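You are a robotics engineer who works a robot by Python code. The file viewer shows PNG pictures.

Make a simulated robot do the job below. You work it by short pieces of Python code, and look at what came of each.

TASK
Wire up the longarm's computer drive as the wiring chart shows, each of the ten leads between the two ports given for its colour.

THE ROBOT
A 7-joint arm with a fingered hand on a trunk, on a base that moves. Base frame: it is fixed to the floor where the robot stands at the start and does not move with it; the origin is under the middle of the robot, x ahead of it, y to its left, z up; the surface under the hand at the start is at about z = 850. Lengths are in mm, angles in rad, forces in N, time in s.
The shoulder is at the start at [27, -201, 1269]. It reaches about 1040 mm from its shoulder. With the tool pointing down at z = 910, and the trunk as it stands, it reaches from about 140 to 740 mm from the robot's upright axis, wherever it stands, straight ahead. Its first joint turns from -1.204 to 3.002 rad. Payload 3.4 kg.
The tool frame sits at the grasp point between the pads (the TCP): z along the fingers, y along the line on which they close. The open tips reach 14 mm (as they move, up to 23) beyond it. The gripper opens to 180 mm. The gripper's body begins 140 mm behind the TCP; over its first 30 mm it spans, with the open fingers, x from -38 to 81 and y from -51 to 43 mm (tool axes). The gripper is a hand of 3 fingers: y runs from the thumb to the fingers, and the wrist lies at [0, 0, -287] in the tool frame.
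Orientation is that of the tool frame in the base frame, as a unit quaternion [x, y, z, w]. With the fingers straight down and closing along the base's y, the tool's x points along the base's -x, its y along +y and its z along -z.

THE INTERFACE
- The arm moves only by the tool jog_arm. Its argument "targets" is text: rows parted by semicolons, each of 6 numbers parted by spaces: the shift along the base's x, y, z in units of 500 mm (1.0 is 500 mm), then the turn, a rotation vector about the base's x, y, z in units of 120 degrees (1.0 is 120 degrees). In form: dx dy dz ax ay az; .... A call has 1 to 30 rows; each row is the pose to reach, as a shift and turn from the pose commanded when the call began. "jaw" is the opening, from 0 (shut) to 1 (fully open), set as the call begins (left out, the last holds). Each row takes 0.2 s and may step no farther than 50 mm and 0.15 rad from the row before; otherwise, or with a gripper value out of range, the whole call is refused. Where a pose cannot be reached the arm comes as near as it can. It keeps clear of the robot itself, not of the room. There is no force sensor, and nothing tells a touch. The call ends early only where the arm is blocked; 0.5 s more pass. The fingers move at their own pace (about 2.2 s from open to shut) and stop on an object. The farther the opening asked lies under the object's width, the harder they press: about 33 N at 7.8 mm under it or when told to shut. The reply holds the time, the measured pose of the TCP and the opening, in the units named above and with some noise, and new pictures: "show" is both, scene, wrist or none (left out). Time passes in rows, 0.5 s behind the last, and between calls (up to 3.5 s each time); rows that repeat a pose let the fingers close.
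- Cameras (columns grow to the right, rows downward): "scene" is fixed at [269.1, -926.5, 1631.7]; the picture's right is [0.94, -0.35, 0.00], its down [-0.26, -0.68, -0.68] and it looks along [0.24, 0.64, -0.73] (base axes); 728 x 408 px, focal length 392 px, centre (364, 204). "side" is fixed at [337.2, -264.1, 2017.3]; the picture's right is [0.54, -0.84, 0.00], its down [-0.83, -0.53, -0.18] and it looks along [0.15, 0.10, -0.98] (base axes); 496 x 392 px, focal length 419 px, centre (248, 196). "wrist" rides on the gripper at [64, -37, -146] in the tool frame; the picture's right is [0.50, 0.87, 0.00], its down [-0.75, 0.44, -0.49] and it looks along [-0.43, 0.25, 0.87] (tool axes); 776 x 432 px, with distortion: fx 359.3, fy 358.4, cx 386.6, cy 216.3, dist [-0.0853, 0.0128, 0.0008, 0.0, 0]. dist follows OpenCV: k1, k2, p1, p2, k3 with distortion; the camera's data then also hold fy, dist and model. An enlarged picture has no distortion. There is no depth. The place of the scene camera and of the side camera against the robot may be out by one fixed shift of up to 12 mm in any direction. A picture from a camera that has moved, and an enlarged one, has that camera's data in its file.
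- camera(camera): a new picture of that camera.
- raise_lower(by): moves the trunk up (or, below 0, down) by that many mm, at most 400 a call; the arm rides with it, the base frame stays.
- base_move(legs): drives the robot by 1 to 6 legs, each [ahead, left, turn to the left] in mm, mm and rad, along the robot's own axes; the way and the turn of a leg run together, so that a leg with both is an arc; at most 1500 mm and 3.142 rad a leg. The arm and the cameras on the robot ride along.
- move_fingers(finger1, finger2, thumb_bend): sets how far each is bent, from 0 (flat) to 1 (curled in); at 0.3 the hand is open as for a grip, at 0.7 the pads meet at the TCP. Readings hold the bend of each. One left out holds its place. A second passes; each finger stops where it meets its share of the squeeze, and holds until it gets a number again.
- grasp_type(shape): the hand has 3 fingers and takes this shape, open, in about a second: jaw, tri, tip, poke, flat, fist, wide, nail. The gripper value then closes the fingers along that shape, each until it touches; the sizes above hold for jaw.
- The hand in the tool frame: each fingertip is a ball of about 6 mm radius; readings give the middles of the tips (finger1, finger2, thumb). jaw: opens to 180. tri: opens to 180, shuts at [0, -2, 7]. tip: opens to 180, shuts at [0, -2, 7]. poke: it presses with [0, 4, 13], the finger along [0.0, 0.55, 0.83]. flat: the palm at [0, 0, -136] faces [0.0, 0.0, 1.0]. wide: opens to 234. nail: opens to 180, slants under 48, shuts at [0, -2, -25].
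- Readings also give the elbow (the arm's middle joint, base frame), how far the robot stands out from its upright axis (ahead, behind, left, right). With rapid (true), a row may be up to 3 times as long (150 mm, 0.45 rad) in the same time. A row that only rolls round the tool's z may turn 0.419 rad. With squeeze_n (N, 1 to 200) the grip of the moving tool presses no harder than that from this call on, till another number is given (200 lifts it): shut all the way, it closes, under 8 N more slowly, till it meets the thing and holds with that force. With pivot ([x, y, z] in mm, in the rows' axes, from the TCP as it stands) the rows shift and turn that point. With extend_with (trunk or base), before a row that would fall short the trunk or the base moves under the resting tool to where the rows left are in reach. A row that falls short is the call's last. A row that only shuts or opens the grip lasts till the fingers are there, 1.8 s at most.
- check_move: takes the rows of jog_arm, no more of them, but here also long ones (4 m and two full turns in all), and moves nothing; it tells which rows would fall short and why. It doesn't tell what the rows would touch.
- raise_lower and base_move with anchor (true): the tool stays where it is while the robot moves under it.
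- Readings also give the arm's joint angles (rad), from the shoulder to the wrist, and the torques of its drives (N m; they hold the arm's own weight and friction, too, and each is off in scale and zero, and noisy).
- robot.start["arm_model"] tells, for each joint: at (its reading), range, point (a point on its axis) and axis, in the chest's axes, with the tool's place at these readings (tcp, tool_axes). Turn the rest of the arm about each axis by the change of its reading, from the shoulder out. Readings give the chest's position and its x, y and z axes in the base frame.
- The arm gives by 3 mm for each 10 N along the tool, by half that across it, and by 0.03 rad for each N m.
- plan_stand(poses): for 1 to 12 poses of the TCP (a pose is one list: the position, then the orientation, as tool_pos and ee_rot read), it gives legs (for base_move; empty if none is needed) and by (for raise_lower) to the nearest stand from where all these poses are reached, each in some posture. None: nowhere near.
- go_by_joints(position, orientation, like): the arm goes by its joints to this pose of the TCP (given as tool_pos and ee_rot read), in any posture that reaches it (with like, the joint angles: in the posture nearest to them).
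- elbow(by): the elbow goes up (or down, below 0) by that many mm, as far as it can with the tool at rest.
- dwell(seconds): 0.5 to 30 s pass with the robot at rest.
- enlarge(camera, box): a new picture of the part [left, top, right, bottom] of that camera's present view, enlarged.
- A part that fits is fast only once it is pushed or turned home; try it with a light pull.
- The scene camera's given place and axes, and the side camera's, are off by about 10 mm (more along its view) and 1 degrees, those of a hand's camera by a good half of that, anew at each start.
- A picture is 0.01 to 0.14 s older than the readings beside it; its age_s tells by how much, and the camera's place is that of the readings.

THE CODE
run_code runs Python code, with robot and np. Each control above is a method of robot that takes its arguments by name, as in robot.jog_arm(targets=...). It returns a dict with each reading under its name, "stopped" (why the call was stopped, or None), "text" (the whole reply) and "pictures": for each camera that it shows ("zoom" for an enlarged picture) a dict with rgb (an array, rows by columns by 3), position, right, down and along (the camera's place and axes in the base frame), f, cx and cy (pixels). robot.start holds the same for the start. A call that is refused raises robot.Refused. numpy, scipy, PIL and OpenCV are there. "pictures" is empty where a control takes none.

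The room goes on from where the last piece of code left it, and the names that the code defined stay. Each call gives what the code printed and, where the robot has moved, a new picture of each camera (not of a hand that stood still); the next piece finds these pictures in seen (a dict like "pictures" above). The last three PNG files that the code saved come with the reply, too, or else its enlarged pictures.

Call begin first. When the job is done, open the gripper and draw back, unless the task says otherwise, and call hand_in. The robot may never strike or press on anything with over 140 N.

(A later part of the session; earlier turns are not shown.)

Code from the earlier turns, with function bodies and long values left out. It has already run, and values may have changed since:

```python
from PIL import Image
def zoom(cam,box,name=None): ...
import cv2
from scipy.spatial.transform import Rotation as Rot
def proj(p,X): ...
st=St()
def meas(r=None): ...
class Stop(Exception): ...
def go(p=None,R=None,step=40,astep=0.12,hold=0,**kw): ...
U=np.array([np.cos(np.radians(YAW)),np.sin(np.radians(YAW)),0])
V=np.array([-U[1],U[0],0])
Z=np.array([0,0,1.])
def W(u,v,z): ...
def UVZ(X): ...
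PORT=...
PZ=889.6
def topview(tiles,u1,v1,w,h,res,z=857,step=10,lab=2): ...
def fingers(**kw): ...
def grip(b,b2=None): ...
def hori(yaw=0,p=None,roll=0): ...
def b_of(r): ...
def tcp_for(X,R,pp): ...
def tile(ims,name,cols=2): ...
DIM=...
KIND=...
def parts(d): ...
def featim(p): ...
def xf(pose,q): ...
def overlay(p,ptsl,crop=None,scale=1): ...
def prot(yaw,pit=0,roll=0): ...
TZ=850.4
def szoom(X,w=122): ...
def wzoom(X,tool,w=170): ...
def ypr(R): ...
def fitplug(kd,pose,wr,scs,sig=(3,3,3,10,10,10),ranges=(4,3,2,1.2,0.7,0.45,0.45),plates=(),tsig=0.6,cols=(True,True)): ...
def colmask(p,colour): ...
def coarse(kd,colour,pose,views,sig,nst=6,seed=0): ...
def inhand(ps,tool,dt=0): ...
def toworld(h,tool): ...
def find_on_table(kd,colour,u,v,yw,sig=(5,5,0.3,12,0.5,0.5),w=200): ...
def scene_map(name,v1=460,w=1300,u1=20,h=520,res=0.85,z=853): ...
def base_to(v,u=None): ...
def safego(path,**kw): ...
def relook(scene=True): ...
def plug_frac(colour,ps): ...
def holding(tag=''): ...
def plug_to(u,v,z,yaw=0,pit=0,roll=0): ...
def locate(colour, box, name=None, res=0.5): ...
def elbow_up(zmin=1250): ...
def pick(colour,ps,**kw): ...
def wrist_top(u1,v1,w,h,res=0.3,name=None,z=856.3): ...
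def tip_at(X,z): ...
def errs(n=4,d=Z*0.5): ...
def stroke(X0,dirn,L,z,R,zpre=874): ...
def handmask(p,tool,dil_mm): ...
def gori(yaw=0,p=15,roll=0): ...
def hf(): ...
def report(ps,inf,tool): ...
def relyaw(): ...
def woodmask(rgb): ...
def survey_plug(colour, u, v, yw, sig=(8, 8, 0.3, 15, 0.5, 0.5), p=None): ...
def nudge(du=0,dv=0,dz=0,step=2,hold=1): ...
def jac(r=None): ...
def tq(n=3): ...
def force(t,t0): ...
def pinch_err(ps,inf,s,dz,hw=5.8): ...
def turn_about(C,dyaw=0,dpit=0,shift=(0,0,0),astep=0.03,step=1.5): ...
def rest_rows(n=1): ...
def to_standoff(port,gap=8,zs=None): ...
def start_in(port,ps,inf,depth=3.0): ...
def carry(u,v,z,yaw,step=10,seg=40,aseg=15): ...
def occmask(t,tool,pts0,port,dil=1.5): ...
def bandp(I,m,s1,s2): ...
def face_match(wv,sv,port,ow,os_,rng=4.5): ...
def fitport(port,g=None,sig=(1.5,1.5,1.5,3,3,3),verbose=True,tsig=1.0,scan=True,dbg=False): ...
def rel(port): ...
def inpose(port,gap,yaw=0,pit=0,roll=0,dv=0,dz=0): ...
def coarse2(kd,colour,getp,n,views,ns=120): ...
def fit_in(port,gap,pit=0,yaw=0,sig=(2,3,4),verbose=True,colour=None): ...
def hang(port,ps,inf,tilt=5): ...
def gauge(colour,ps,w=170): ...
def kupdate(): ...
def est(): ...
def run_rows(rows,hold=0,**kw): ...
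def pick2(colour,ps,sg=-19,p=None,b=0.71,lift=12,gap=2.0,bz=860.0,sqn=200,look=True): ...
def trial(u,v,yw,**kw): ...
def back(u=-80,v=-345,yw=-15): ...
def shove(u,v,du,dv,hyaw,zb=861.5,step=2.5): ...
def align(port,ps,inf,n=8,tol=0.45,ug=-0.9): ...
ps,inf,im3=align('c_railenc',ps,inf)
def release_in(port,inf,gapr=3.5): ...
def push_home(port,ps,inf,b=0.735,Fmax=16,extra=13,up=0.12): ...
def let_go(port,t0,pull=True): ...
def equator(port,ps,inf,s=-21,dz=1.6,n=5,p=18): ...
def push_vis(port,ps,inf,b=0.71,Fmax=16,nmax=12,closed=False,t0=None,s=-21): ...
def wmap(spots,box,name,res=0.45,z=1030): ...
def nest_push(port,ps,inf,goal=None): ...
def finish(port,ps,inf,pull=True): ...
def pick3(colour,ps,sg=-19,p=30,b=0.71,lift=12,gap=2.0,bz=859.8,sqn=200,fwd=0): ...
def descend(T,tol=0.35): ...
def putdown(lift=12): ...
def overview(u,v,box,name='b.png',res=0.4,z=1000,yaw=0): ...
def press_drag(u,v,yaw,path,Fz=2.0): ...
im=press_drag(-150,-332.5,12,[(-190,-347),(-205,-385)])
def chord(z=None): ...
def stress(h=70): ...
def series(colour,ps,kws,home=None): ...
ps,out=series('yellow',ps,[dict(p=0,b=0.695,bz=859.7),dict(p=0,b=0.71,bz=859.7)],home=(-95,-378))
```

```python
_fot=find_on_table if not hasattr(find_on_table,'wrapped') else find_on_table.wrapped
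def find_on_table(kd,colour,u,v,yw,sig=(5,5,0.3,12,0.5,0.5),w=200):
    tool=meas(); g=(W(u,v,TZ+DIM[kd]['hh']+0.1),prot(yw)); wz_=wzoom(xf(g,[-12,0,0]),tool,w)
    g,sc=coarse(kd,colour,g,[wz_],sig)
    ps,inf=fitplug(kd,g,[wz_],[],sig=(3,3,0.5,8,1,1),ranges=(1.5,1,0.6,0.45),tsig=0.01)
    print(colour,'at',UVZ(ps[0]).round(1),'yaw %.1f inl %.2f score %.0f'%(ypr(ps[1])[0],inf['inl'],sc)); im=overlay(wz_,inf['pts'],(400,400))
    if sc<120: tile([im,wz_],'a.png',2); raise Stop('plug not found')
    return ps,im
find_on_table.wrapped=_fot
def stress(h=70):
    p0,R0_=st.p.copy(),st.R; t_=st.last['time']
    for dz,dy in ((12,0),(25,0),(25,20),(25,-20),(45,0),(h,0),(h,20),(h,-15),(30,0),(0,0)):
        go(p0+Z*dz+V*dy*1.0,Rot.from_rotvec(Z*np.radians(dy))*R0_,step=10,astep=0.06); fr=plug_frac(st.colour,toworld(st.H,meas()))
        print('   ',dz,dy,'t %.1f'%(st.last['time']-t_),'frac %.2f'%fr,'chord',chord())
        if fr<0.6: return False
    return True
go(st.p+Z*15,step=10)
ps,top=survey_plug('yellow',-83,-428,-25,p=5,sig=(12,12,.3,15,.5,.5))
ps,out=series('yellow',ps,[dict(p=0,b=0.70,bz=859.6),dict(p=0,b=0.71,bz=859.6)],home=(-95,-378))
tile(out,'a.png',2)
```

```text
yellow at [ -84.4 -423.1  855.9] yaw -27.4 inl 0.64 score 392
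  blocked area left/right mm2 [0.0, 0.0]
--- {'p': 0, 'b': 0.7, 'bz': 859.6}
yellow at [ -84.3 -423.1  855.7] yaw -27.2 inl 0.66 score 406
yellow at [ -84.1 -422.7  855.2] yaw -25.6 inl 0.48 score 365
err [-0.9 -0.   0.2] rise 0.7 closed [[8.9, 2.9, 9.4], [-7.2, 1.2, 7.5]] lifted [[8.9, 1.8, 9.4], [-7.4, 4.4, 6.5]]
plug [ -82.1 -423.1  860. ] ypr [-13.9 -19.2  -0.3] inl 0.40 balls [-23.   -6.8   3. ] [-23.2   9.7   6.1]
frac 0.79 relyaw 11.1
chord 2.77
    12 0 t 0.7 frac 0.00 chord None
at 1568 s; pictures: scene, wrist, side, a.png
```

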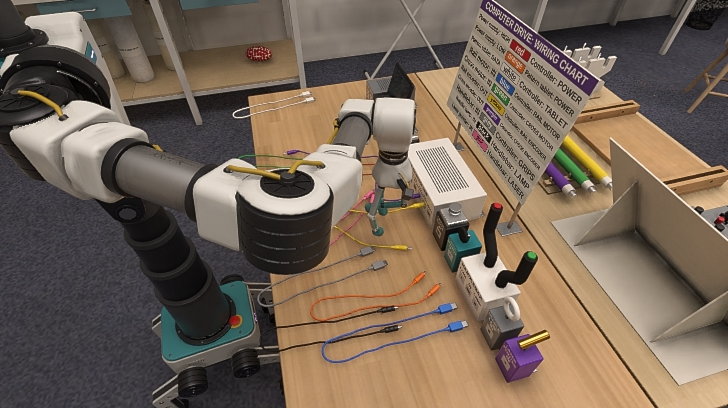

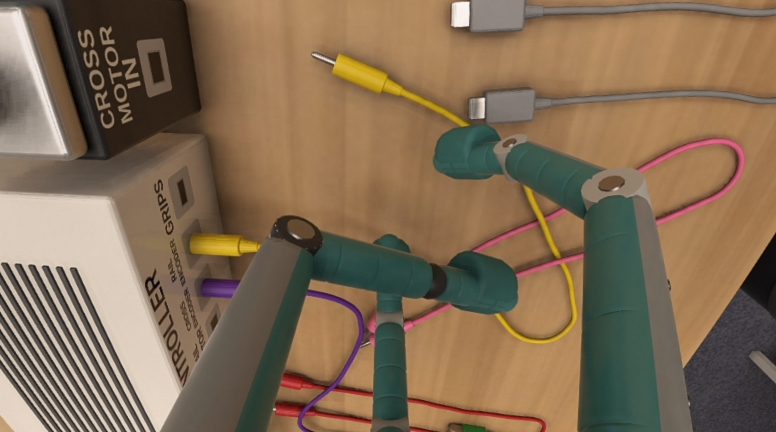

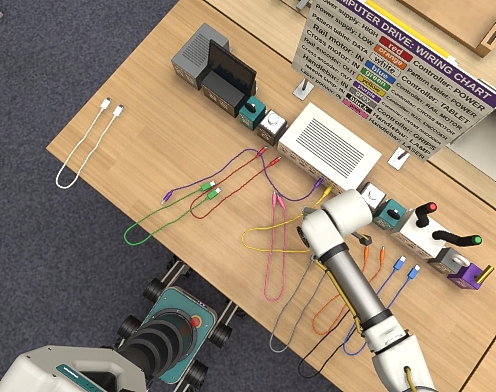

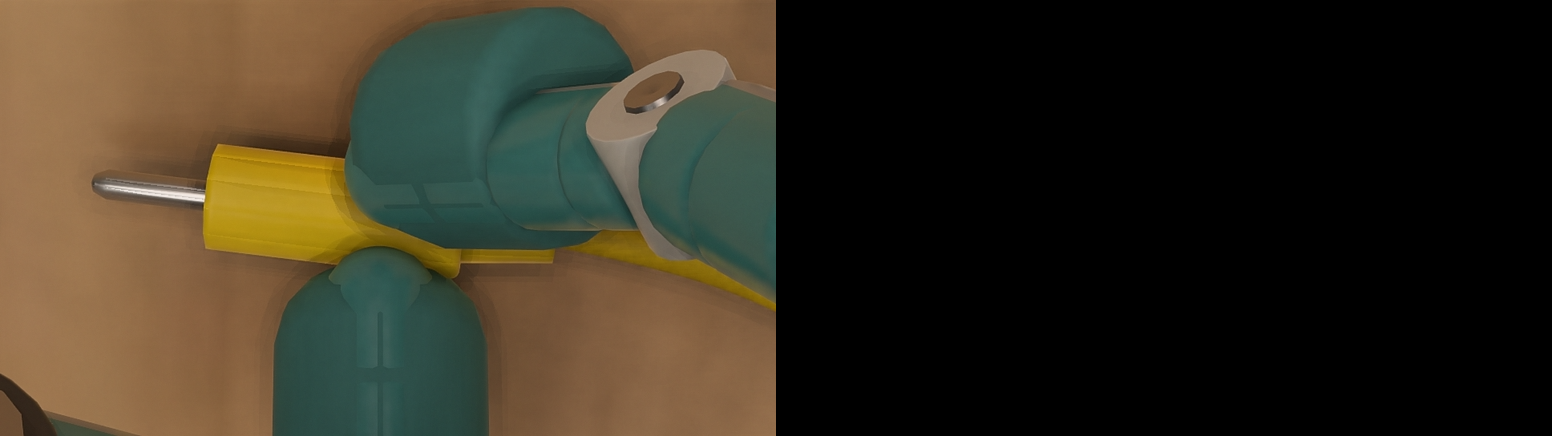

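```python
def quicklook():
    g=toworld(st.H,meas()); tool=meas(); w=wzoom(xf(g,[-10,0,0]),tool); kd=KIND[st.colour]
    featim(w); m=np.zeros(w['rgb'].shape[:2],np.uint8); cv2.fillConvexPoly(m,cv2.convexHull(proj(w,xf(g,parts(DIM[kd])[0])).astype(np.int32)),1); m=(m>0)&(w['teal']<.5)
    fr=float(colmask(w,st.colour)[m].mean()) if m.sum()>500 else 0.
    if fr<0.55: print('LOST near',UVZ(g[0]).round(0),'frac %.2f'%fr); raise Stop('grip')
    ps,inf=fitplug(kd,g,[w],[],sig=(1,1,.2,4,1.5,1),ranges=(1.5,0.8,0.5),tsig=0.01); st.H=inhand(ps,tool); st.wq=w
    return relyaw()
def carry2(pts,seg=35,step=9,aseg=12,log_=True):
    o=[]
    for (u,v,z,yaw) in pts:
        g=toworld(st.H,(st.p,st.R)); a=UVZ(g[0]); b=np.array([u,v,z],float); y0=ypr(g[1])[0]
        n=int(max(1,np.ceil(np.linalg.norm(b-a)/seg),np.ceil(abs(yaw-y0)/aseg)))
        for k in range(1,n+1):
            g=toworld(st.H,(st.p,st.R)); q=a+(b-a)*k/n; Q=Rot.from_rotvec(Z*np.radians(y0+(yaw-y0)*k/n-ypr(g[1])[0])); R=Q*st.R
            go(W(*q)-R.apply(st.H[0]),R,step=step,astep=0.05); o.append(round(quicklook(),1))
    if log_: print('relyaw',o)
go(st.p+Z*25,hori(0,15),step=10); base_to(-250); st.kb=None
ps,top=survey_plug('yellow',-78,-428,-15,sig=(10,10,.3,15,.5,.5))
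ps,ims=pick3('yellow',ps,p=15,b=0.71,bz=860.1); print(chord())
v0=PORT['railenc']
carry2([(-125,-385,876,5),(-150,-330,880,35),(-155,-200,880,45),(-140,-60,880,45),(-100,v0+5,880,25),(-45,v0,PZ+4,0)])
ps,im=relook()
ps,inf,im3=to_standoff('railenc',gap=9)
tile([im,im3],'a.png',1)
```

```text
base None [-21.3, -186.7, -0.009] (array([-683.89, -255.87]), -0.009) tool [-107.98 -435.78  933.  ]
yellow at [ -78.3 -424.7  855.5] yaw -19.6 inl 0.45 score 418
  blocked area left/right mm2 [0.0, 0.0]
yellow at [ -79.2 -422.3  855.2] yaw -18.1 inl 0.46 score 385
err [-0.5  0.8  0.2] rise 1.2 closed [[7.2, 2.9, 8.3], [-8.2, 2.4, 8.0]] lifted [[8.6, 2.2, 7.3], [-6.5, 1.6, 5.3]]
plug [ -73.4 -422.6  864. ] ypr [-17.2   0.1   0. ] inl 0.68 balls [-21.   -9.3   8.8] [-20.7   5.8  10.7]
frac 0.76 relyaw 0.9
4.1
LOST near [-148. -106.  884.] frac 0.29
Traceback (most recent call last):
  File "code140", line 21, in <module>
    carry2([(-125,-385,876,5),(-150,-330,880,35),(-155,-200,880,45),(-140,-60,880,45),(-100,v0+5,880,25),(-45,v0,PZ+4,0)])
    ~~~~~~^^^^^^^^^^^^^^^^^^^^^^^^^^^^^^^^^^^^^^^^^^^^^^^^^^^^^^^^^^^^^^^^^^^^^^^^^^^^^^^^^^^^^^^^^^^^^^^^^^^^^^^^^^^^^^^^
  File "code140", line 15, in carry2
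    go(W(*q)-R.apply(st.H[0]),R,step=step,astep=0.05); o.append(round(quicklook(),1))
                                                                      ~~~~~~~~~^^
  File "code140", line 5, in quicklook
    if fr<0.55: print('LOST near',UVZ(g[0]).round(0),'frac %.2f'%fr); raise Stop('grip')
                                                                      ^^^^^^^^^^^^^^^^^^
Stop: grip
at 1611 s; pictures: scene, wrist, side, 2710_zoom.png, 2712_zoom.png, 2714_zoom.png
```

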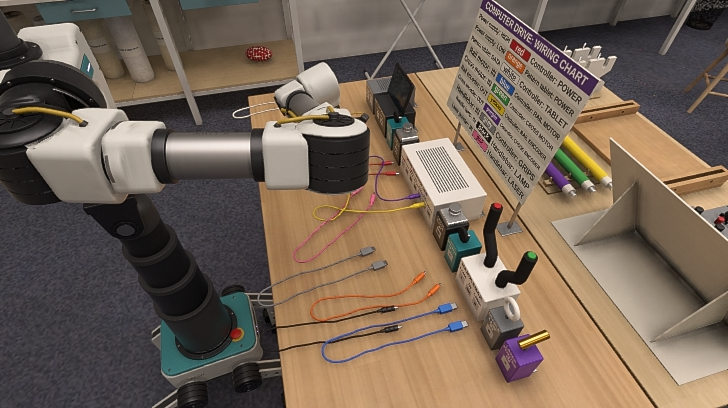

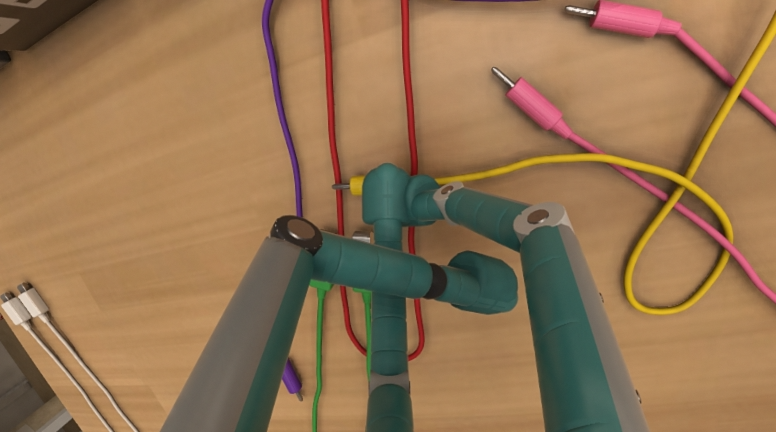

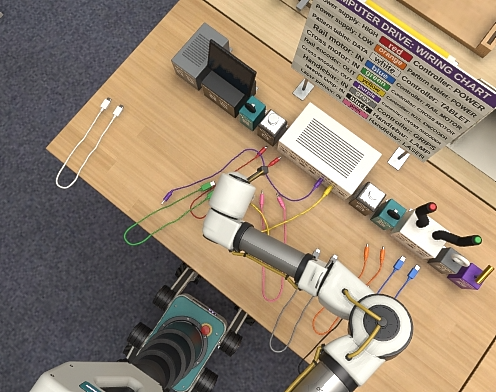

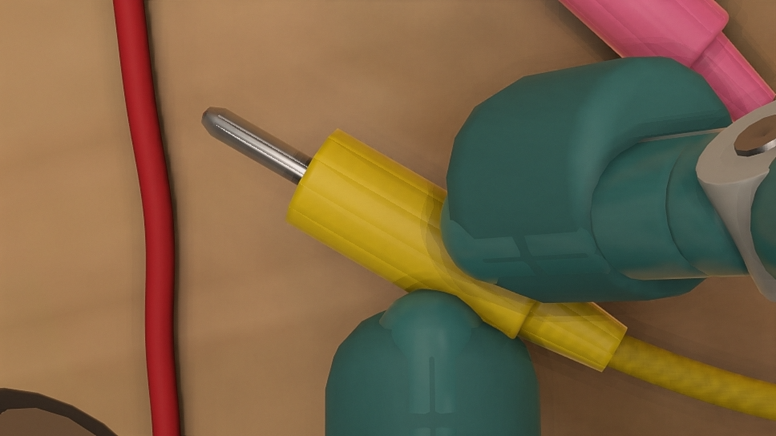

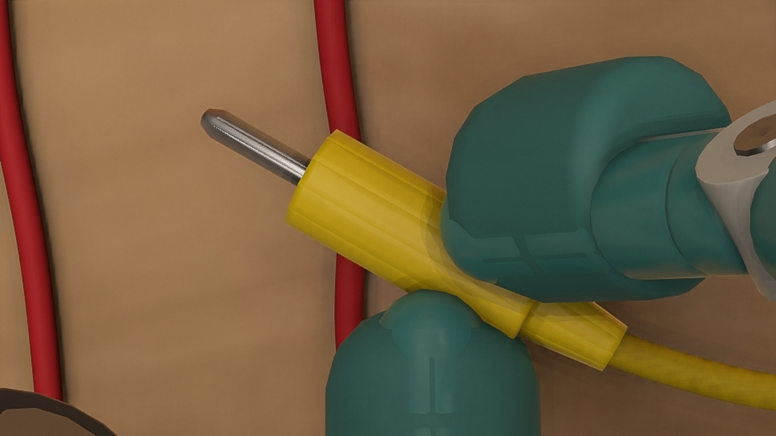

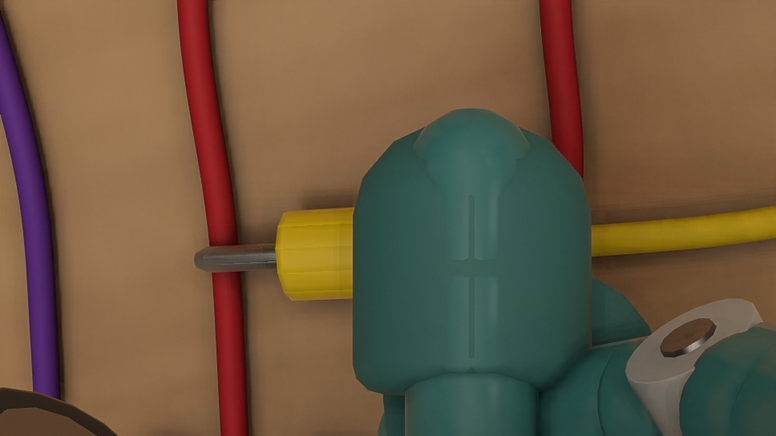

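```python
import inspect
go(st.p+Z*40,step=15)
overview(-140,-110,(20,-330,100,-340))
print(st.last['text'][:900])
```

```text
time: 1617.8
tool_pos: [532.9, -86.3, 1001.8]
ee_rot: [-0.665, 0.735, -0.102, 0.086]
width: 79.9
shape: fingers
bend: [0.3, 0.31, 1.0]
fingertips: [[83.0, 48.1, 8.7], [-81.9, 47.6, 7.9], [0.6, 54.0, -38.3]]
joint angles: [1.672, 0.199, -1.744, 1.861, 1.344, -1.463, -1.358]
joint torques: [22.17, -0.11, 11.39, 0.16, -1.07, -0.1, -0.02]
elbow: [382.1, -430.6, 1324.4]
trunk travel left (down, up): [-405.0, 138.0]
robot x, y, heading: [-20.7, -188.2, -0.01]
stands out: [578.0, 277.0, 269.0, 311.0]
chest position: [-12.5, -187.1, 1296.9]
chest axes: [[0.9998, -0.0045, -0.0172], [0.0045, 1.0, 0.0019], [0.0172, -0.002, 0.9999]]
at 1618 s; pictures: scene, wrist, side, b.png
```

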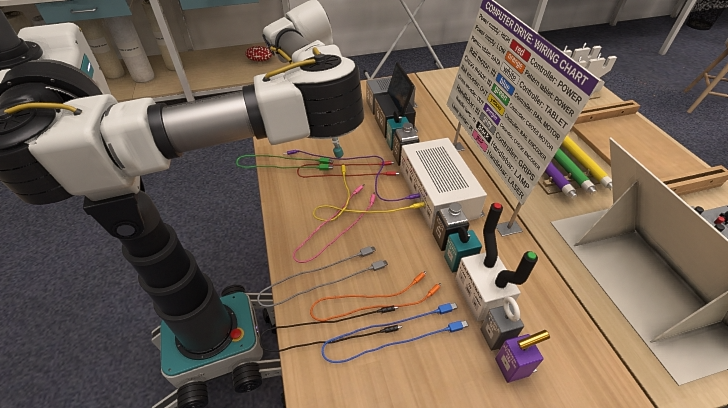

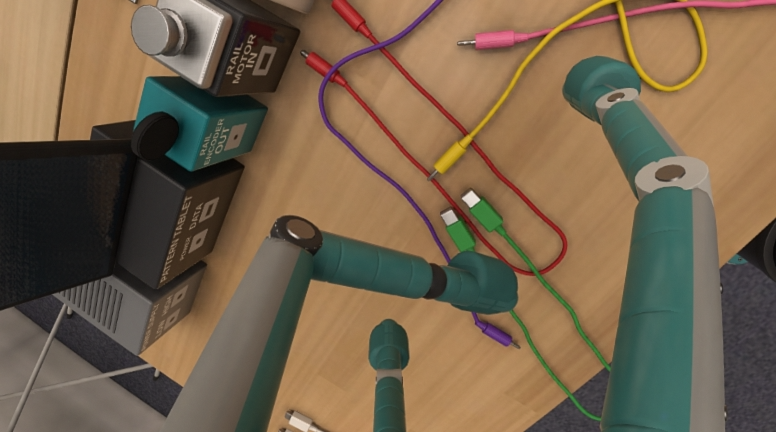

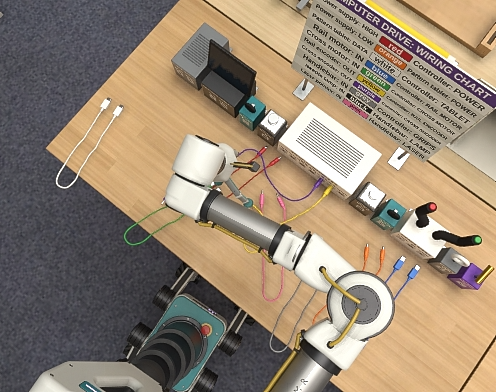

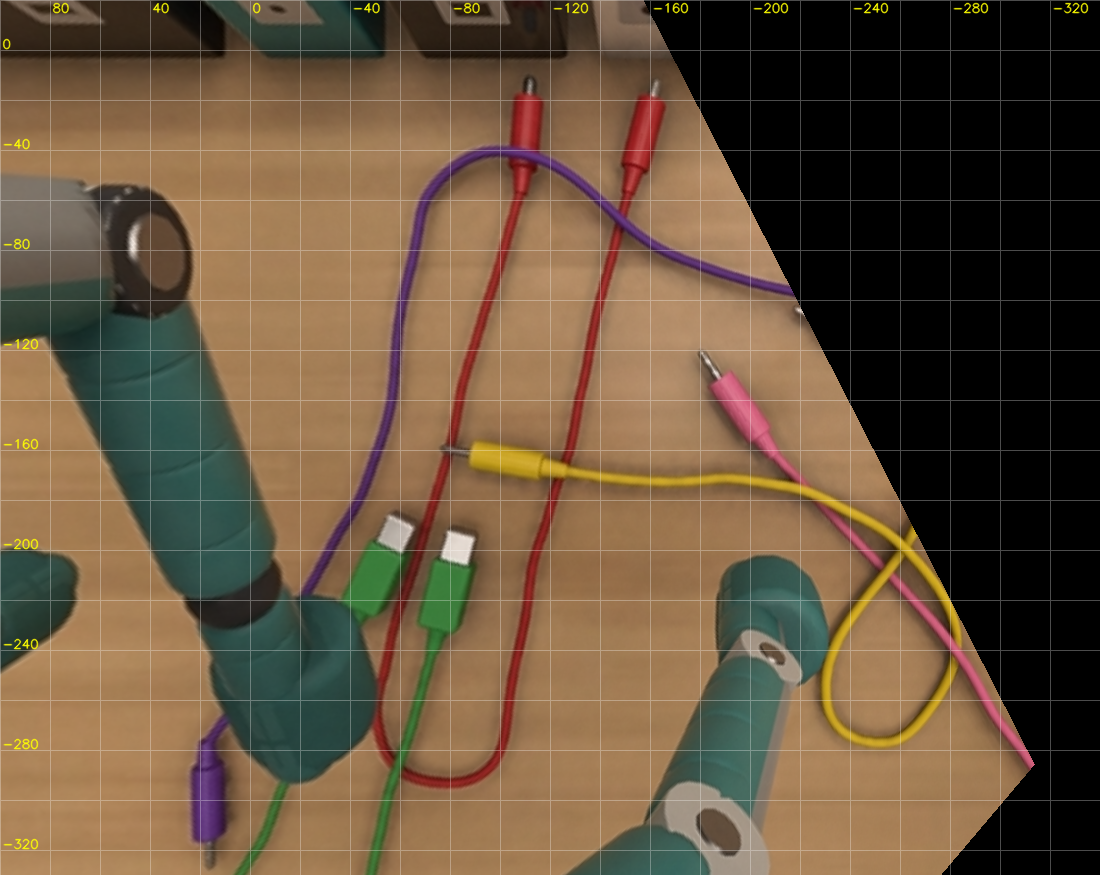

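```python
r=robot.grasp_type(shape='nail'); print(r['fingertips'],r['width'],r.get('bend'))
ims=[]
for w in (48,30,22,12):
    r=robot.jog_arm(targets='0 0 0 0 0 0;'*9+'0 0 0 0 0 0',jaw=w/180); st.last=r
    print(w,r['width'],r['fingertips'],r.get('bend'))
    if w in(30,12): ims.append(zoom('wrist',[200,60,600,380])); ims.append(szoom(meas()[0]+Z*30,100))
tile(ims,'a.png',2)
r=fingers(thumb_bend=1.0); print(r['fingertips'],r['bend'],r['shape'])
```

```text
[[83.7, 48.0, 7.2], [-82.9, 47.7, 7.5], [0.0, -94.2, 8.0]] 179.8 [0.3, 0.3, 0.29]
48 48.3 [[25.5, 14.7, -24.7], [-27.1, 15.6, -25.5], [0.1, -30.0, -24.7]] [0.63, 0.63, 0.48]
30 31.0 [[18.8, 10.9, -25.5], [-19.3, 11.5, -24.9], [0.3, -21.1, -24.8]] [0.69, 0.69, 0.48]
22 22.1 [[14.9, 9.1, -25.2], [-15.2, 9.0, -25.8], [-0.4, -17.6, -24.0]] [0.71, 0.71, 0.48]
12 12.3 [[10.7, 6.1, -24.8], [-10.8, 5.7, -25.3], [-0.1, -12.8, -24.5]] [0.72, 0.72, 0.48]
[[11.1, 7.2, -25.3], [-10.8, 5.7, -25.3], [0.2, 29.8, -22.4]] [0.72, 0.72, 1.0] fingers
at 1632 s; pictures: scene, wrist, side, a.png
```

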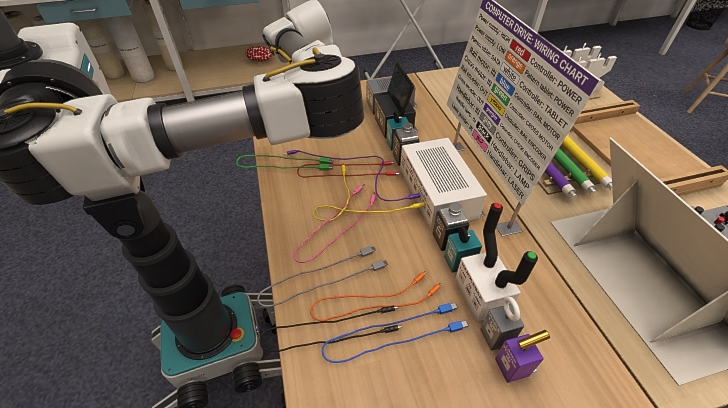

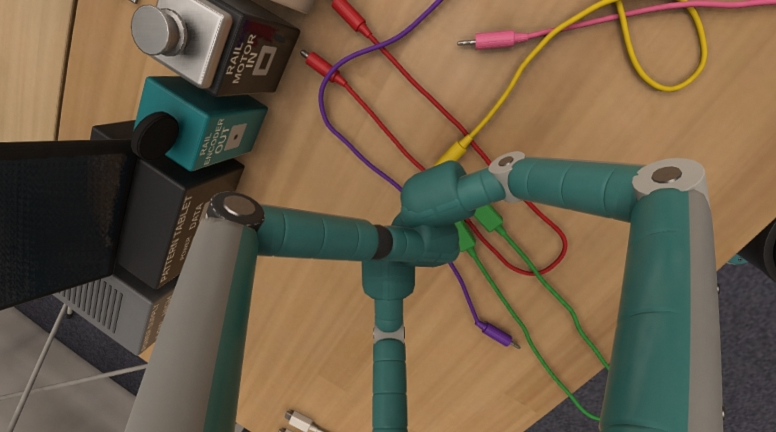

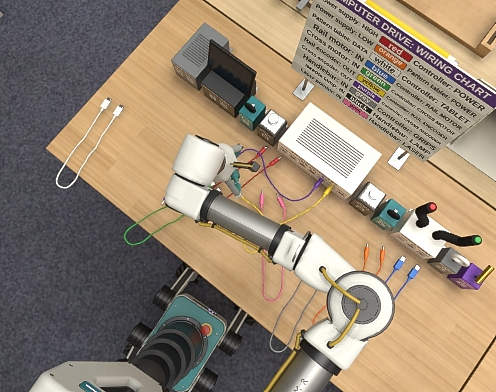

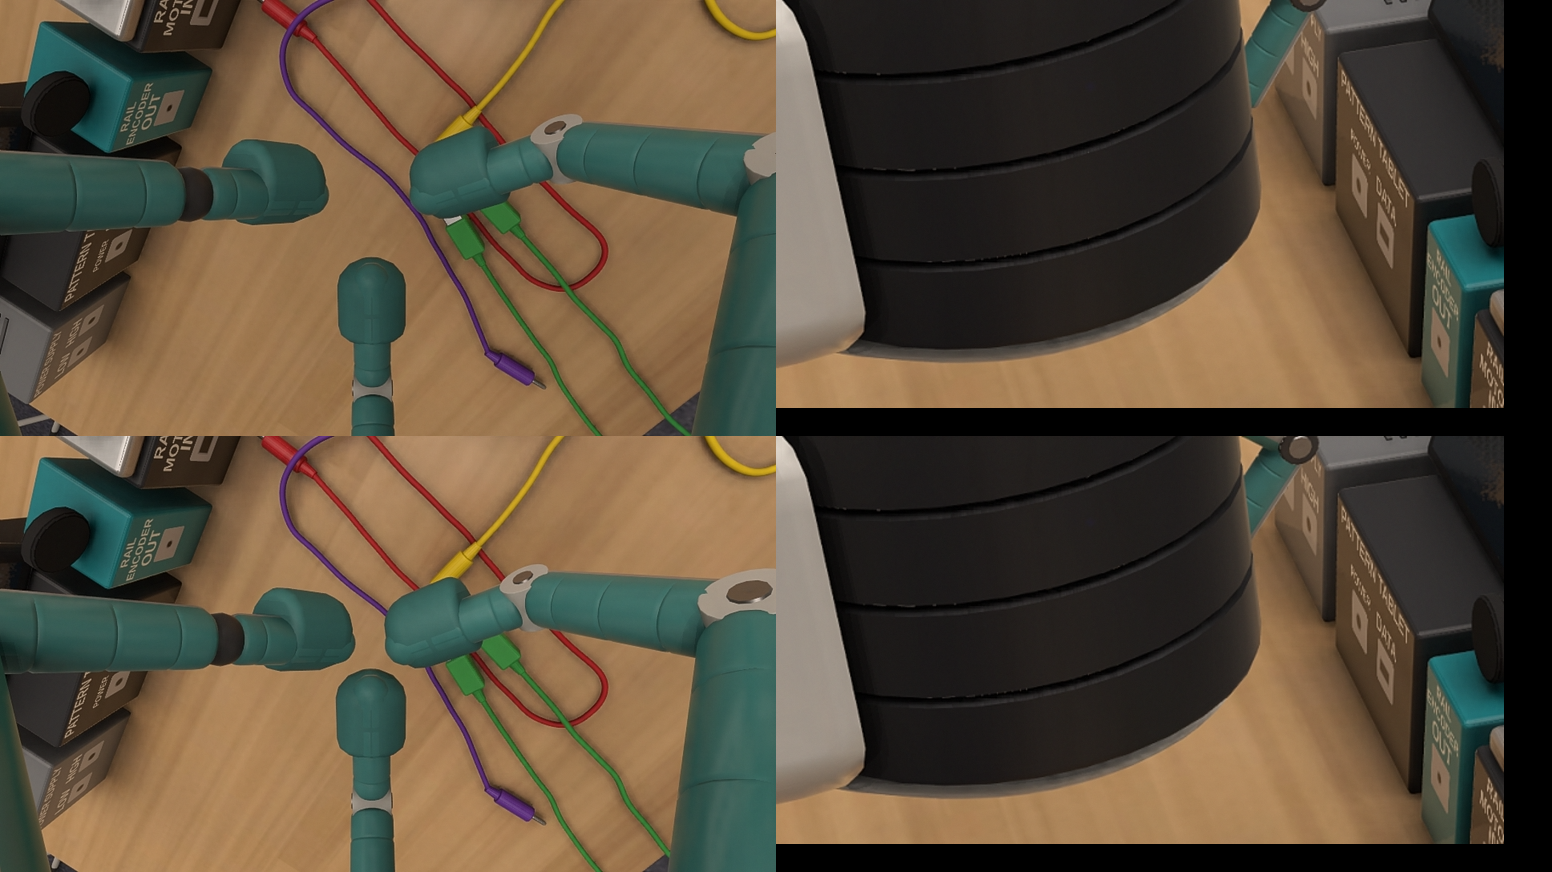

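```python
fingers(finger1=0.3,finger2=0.3); print(st.last['fingertips'])
grip(b_of(42))
base_to(-150); st.kb=None
elbow_up()
ps,top=survey_plug('yellow',-162,-88,82,p=16)
print(st.last['joint angles'])
ps2,ims=pick3('yellow',ps,p=16,bz=860.1)
tile([top]+ims+st.dbg,'a.png',2)
```

```text
[[37.4, 21.7, 1.5], [-37.8, 22.5, 1.3], [0.3, 53.0, -38.2]]
base None [-8.2, -85.0, 0.005] (array([-680.95, -153.38]), 0.005) tool [-142.67   -3.48 1004.5 ]
NOT IN REACH: would fall short: row 4, 5 (row 4: joint 7 at its end (1 is at the shoulder); short by 4.0 mm and 0.052 rad; another posture of the arm reaches the last pose; with extend_with the robot looks for a place from which the rows are in reach)
fingertips at the last pose, as now bent (base frame): [[555.0
Traceback (most recent call last):
  File "code147", line 5, in <module>
    ps,top=survey_plug('yellow',-162,-88,82,p=16)
           ~~~~~~~~~~~^^^^^^^^^^^^^^^^^^^^^^^^^^^
  File "code66", line 11, in survey_plug
    safego(path); grip(b_of(42))
    ~~~~~~^^^^^^
  File "code41", line 8, in safego
    rows=rows_to(path,150,0.45); reach_ok(rows[:30]); r=gopath(path,**kw)
                                 ~~~~~~~~^^^^^^^^^^^
  File "code41", line 6, in reach_ok
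    if not t.startswith('every'): print('NOT IN REACH:',t[:300]); raise Stop('reach')
                                                                  ^^^^^^^^^^^^^^^^^^^
Stop: reach
at 1636 s; pictures: scene, wrist, side
```

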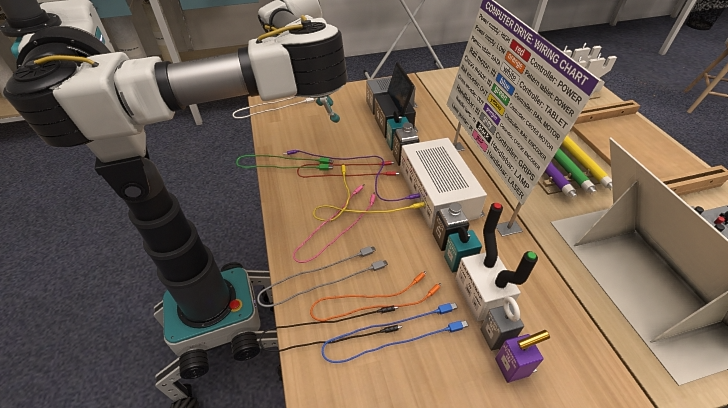

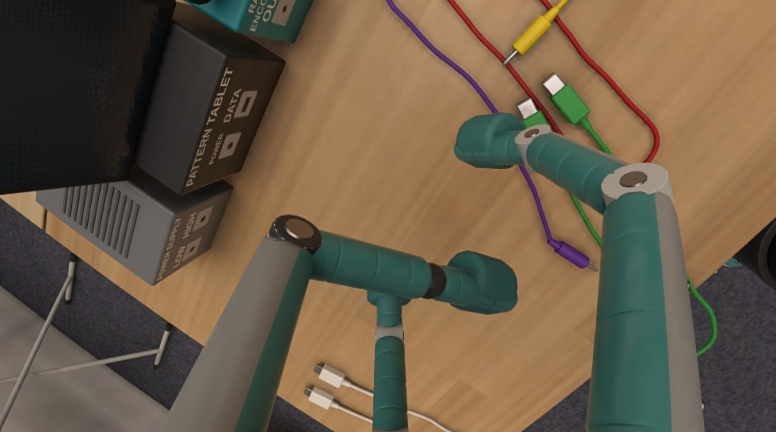

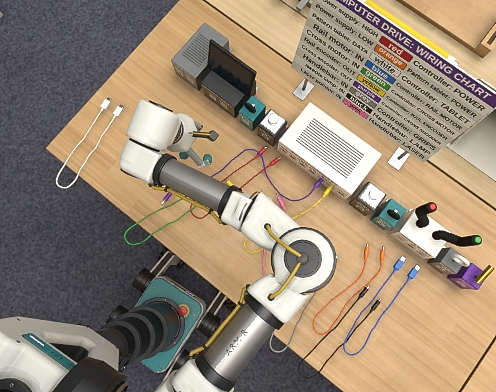

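```python
print(st.last['fingertips'])
st.last=robot.grasp_type(shape='jaw'); st.last=robot.dwell(seconds=1.5); fingers(thumb_bend=1.0); st.last=robot.dwell(seconds=1.5); fingers(thumb_bend=1.0); grip(b_of(42)); print(st.last['fingertips'],st.last['bend'])
base_to(-225); st.kb=None
ps,top=survey_plug('yellow',-162,-88,82,p=16)
print(st.last['joint angles'])
ps2,ims=pick3('yellow',ps,p=16,bz=860.1)
tile([top]+ims+st.dbg,'a.png',2)
```

```text
[[36.4, 20.8, 8.2], [-36.5, 21.7, 7.7], [0.3, 53.0, -38.2]]
[[36.9, 20.4, 8.1], [-37.3, 21.8, 8.0], [0.0, 53.0, -38.0]] [0.54, 0.54, 1.0]
base None [-20.9, -166.4, -0.001] (array([-685.51, -235.64]), -0.001) tool [-141.82  -87.62 1004.7 ]
yellow at [-161.6  -87.   855.6] yaw 79.3 inl 0.70 score 406
  blocked area left/right mm2 [0.0, 0.0]
[1.506, 0.426, -1.784, 1.871, 1.379, -1.084, -2.991]
yellow at [-161.5  -89.2  855.4] yaw 79.4 inl 0.72 score 362
err [-0.8 -0.4 -0.3] rise 1.2 closed [[7.9, 0.5, 7.9], [-7.1, 0.8, 8.7]] lifted [[8.2, 4.8, 7.9], [-8.1, 3.6, 8.2]]
plug [-162.3  -88.9  864. ] ypr [78.6 -0.3  0. ] inl 0.58 balls [-19.3  -8.8   7.1] [-18.2   7.5   7.1]
frac 0.87 relyaw -0.6
at 1669 s; pictures: scene, wrist, side, a.png
```

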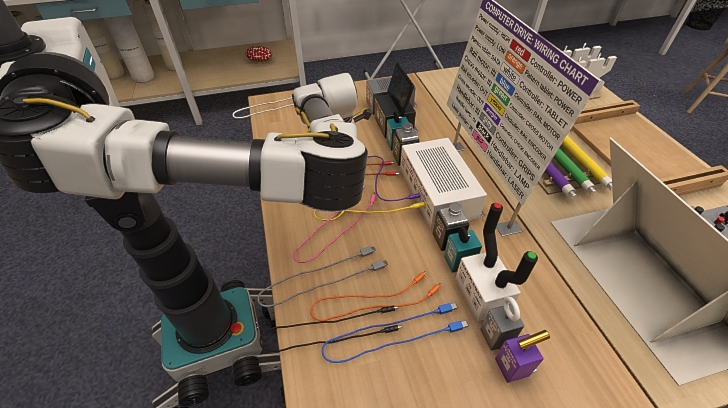

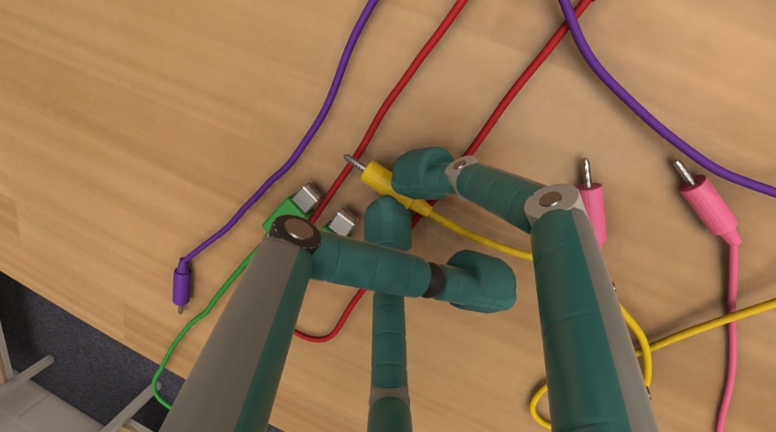

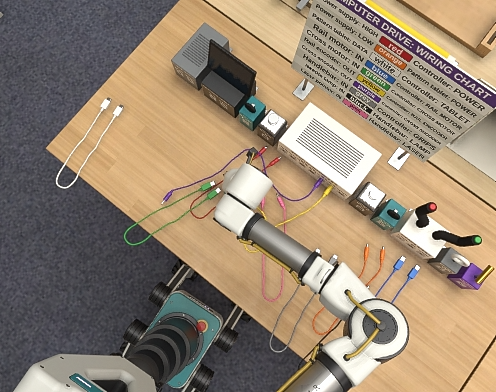

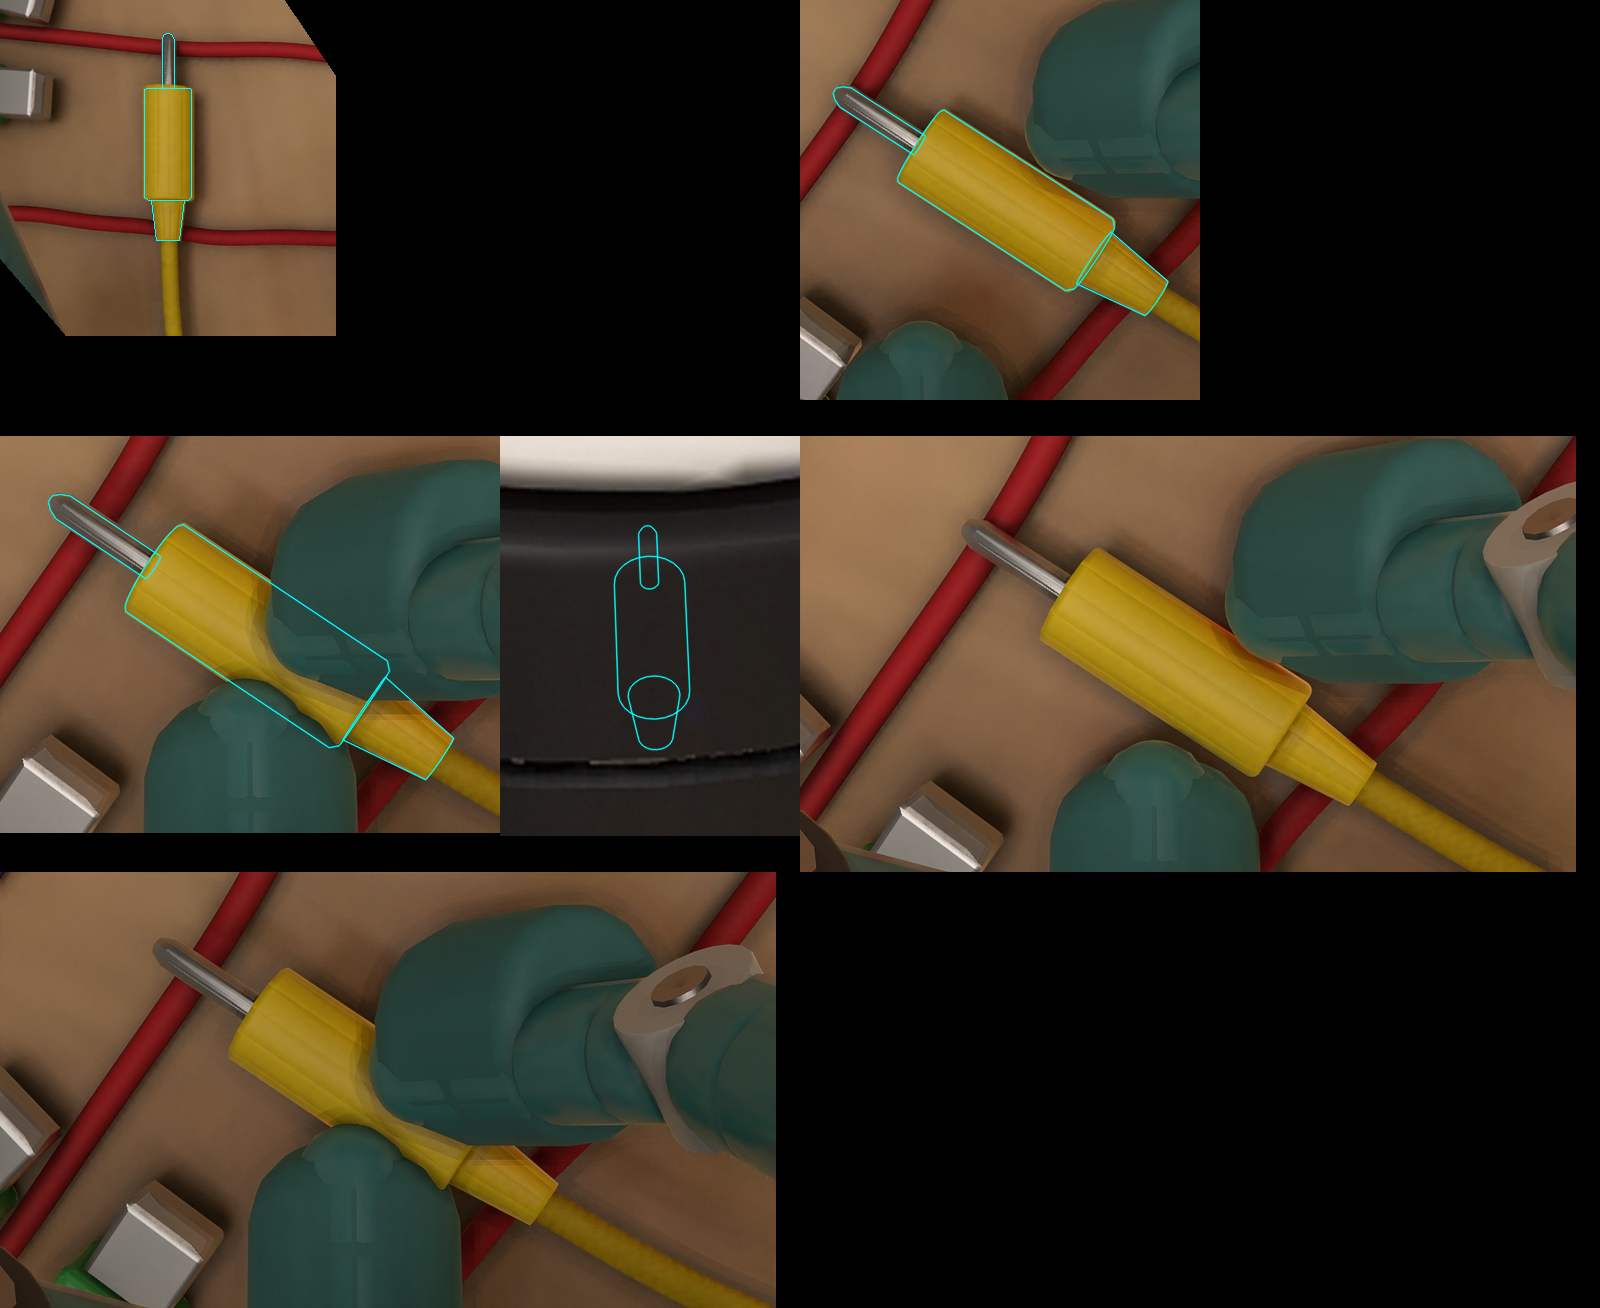

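```python
print(quicklook())
carry2([(-160,-80,876,79),(-152,-40,877,76),(-140,15,877,70)])
print(UVZ(toworld(st.H,meas())[0]),st.last['joint angles'])
```

```text
-0.5455163727949691
relyaw [0.1, 0.1, 0.1, 0.1, 0.3]
[-140.29   22.01  876.  ] [1.47, 0.15, -1.791, 1.651, 1.299, -1.091, -2.691]
at 1677 s; pictures: scene, wrist, side, 2784_zoom.png, 2786_zoom.png, 2788_zoom.png
```

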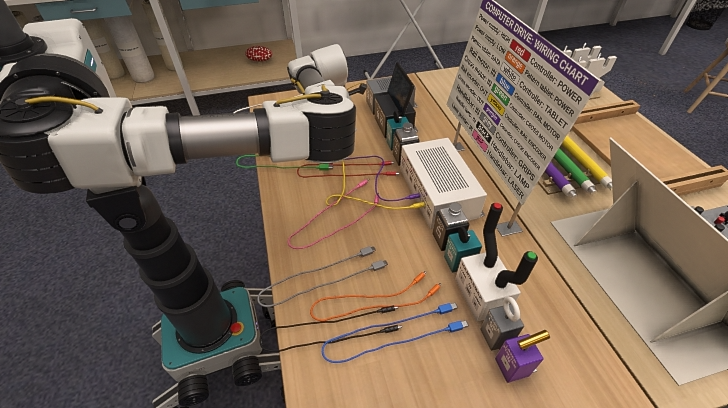

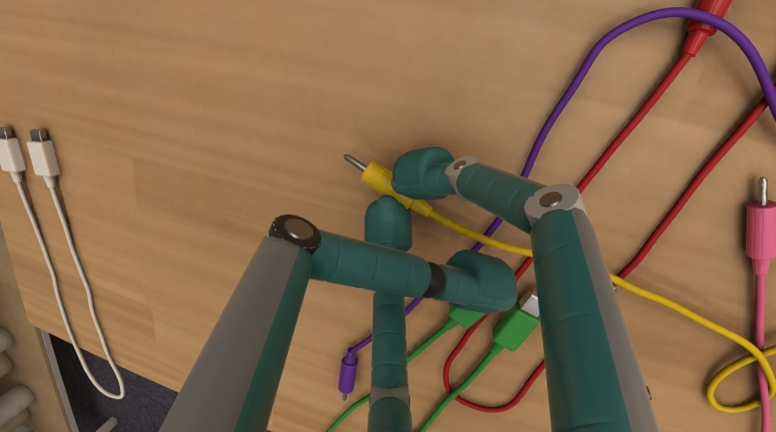

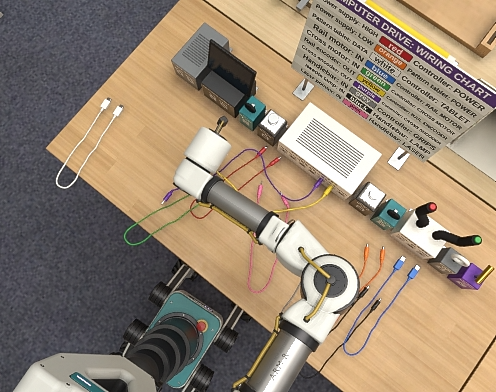

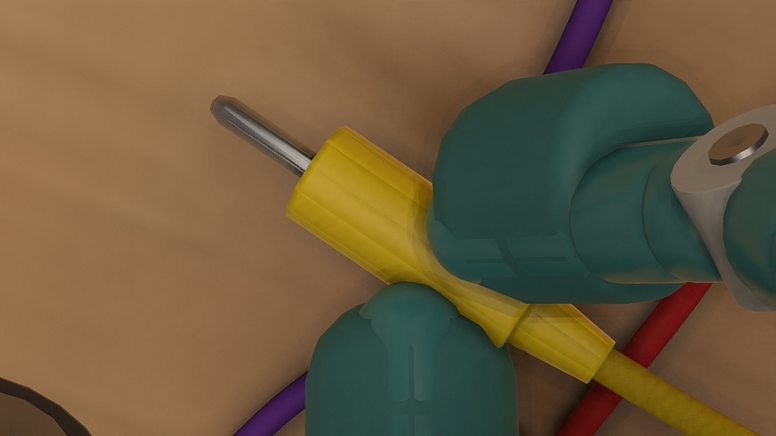

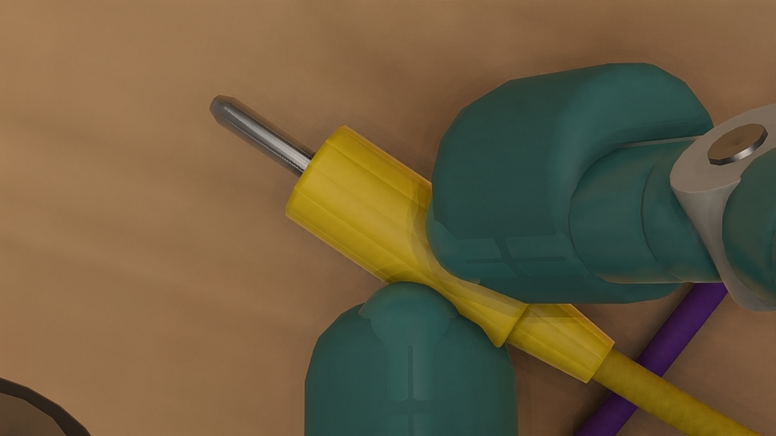

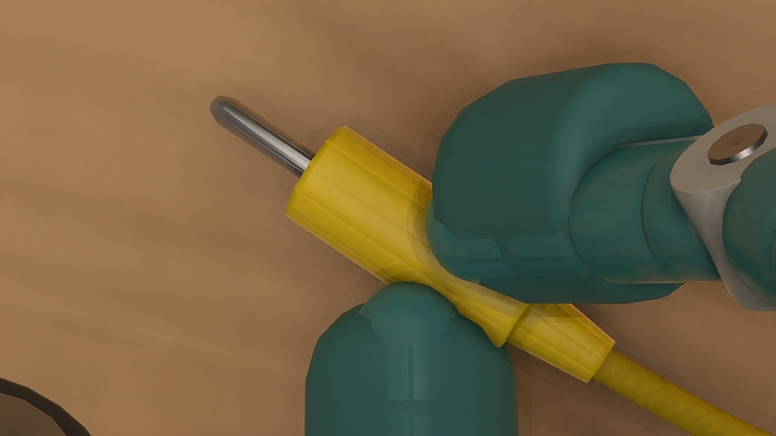

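```python
scene_map('b.png',v1=100,w=620,u1=20,h=420,res=0.55)
```

```text
at 1678 s; pictures: b.png
```

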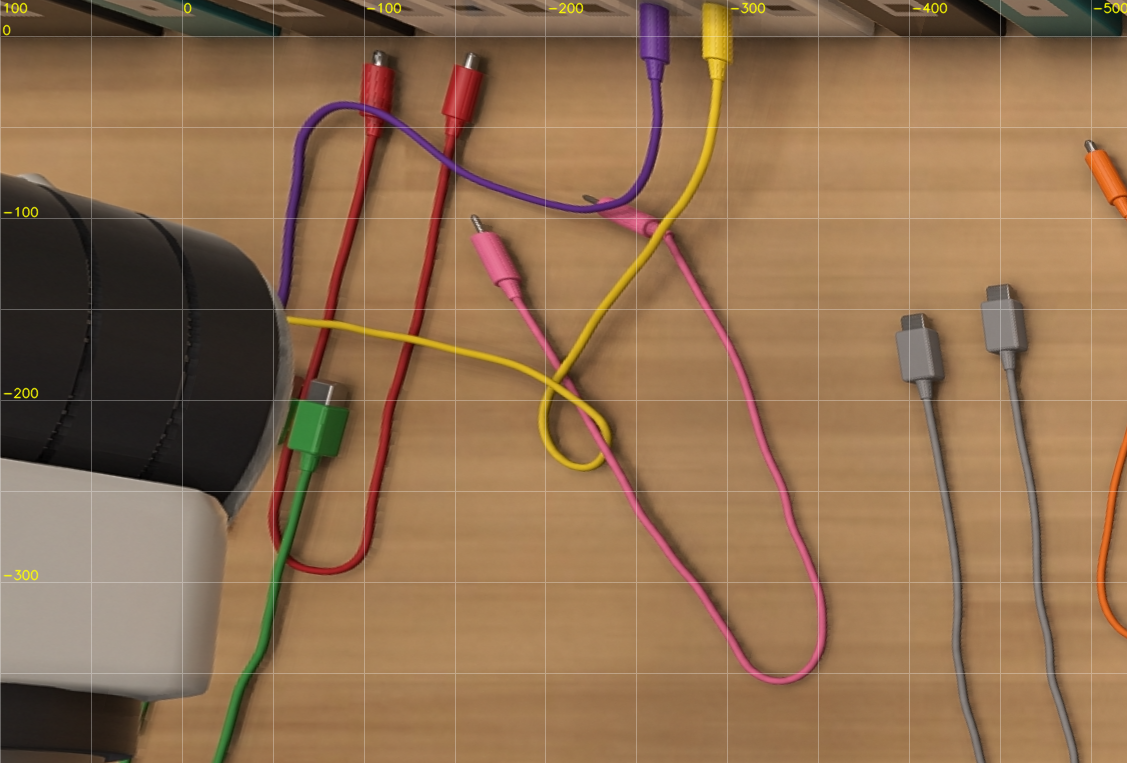

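```python
a=zoom('wrist',[656,300,776,432]); b=szoom(W(-205,-215,853),90)
tile([a,b],'a.png',2)
```

```text
at 1678 s; pictures: a.png
```

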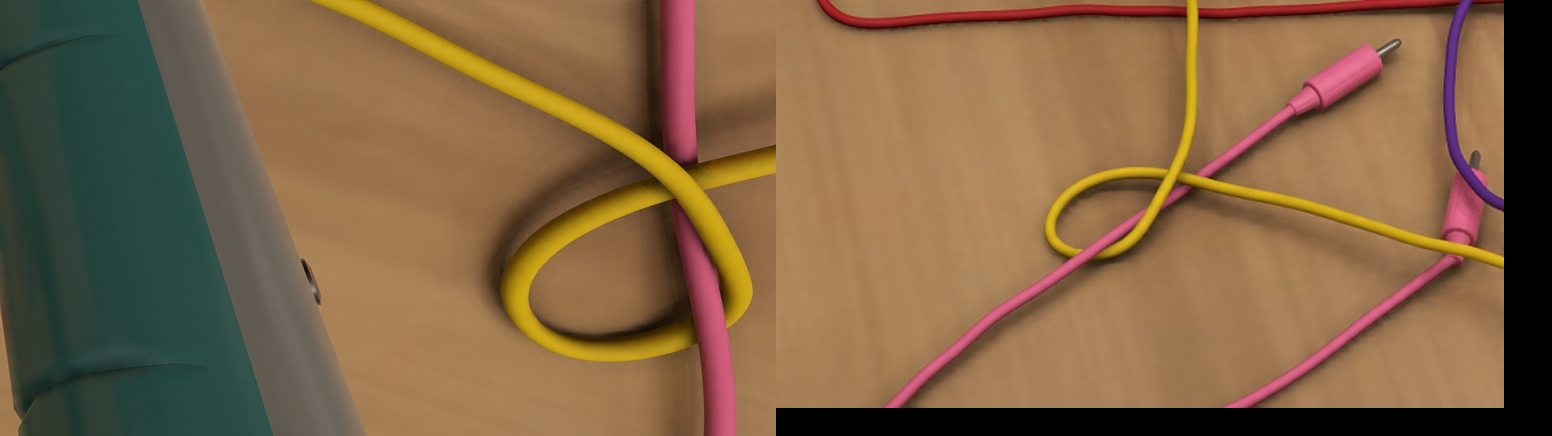

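```python
carry2([(-135,10,870,66)],log_=False)
g=toworld(st.H,meas()); print(UVZ(g[0]))
putdown(lift=UVZ(g[0])[2]-856.2)
overview(-230,-260,(-60,-400,-100,-440),yaw=0)
```

```text
[-136.54   16.56  868.81]
at 1689 s; pictures: scene, wrist, side, b.png
```

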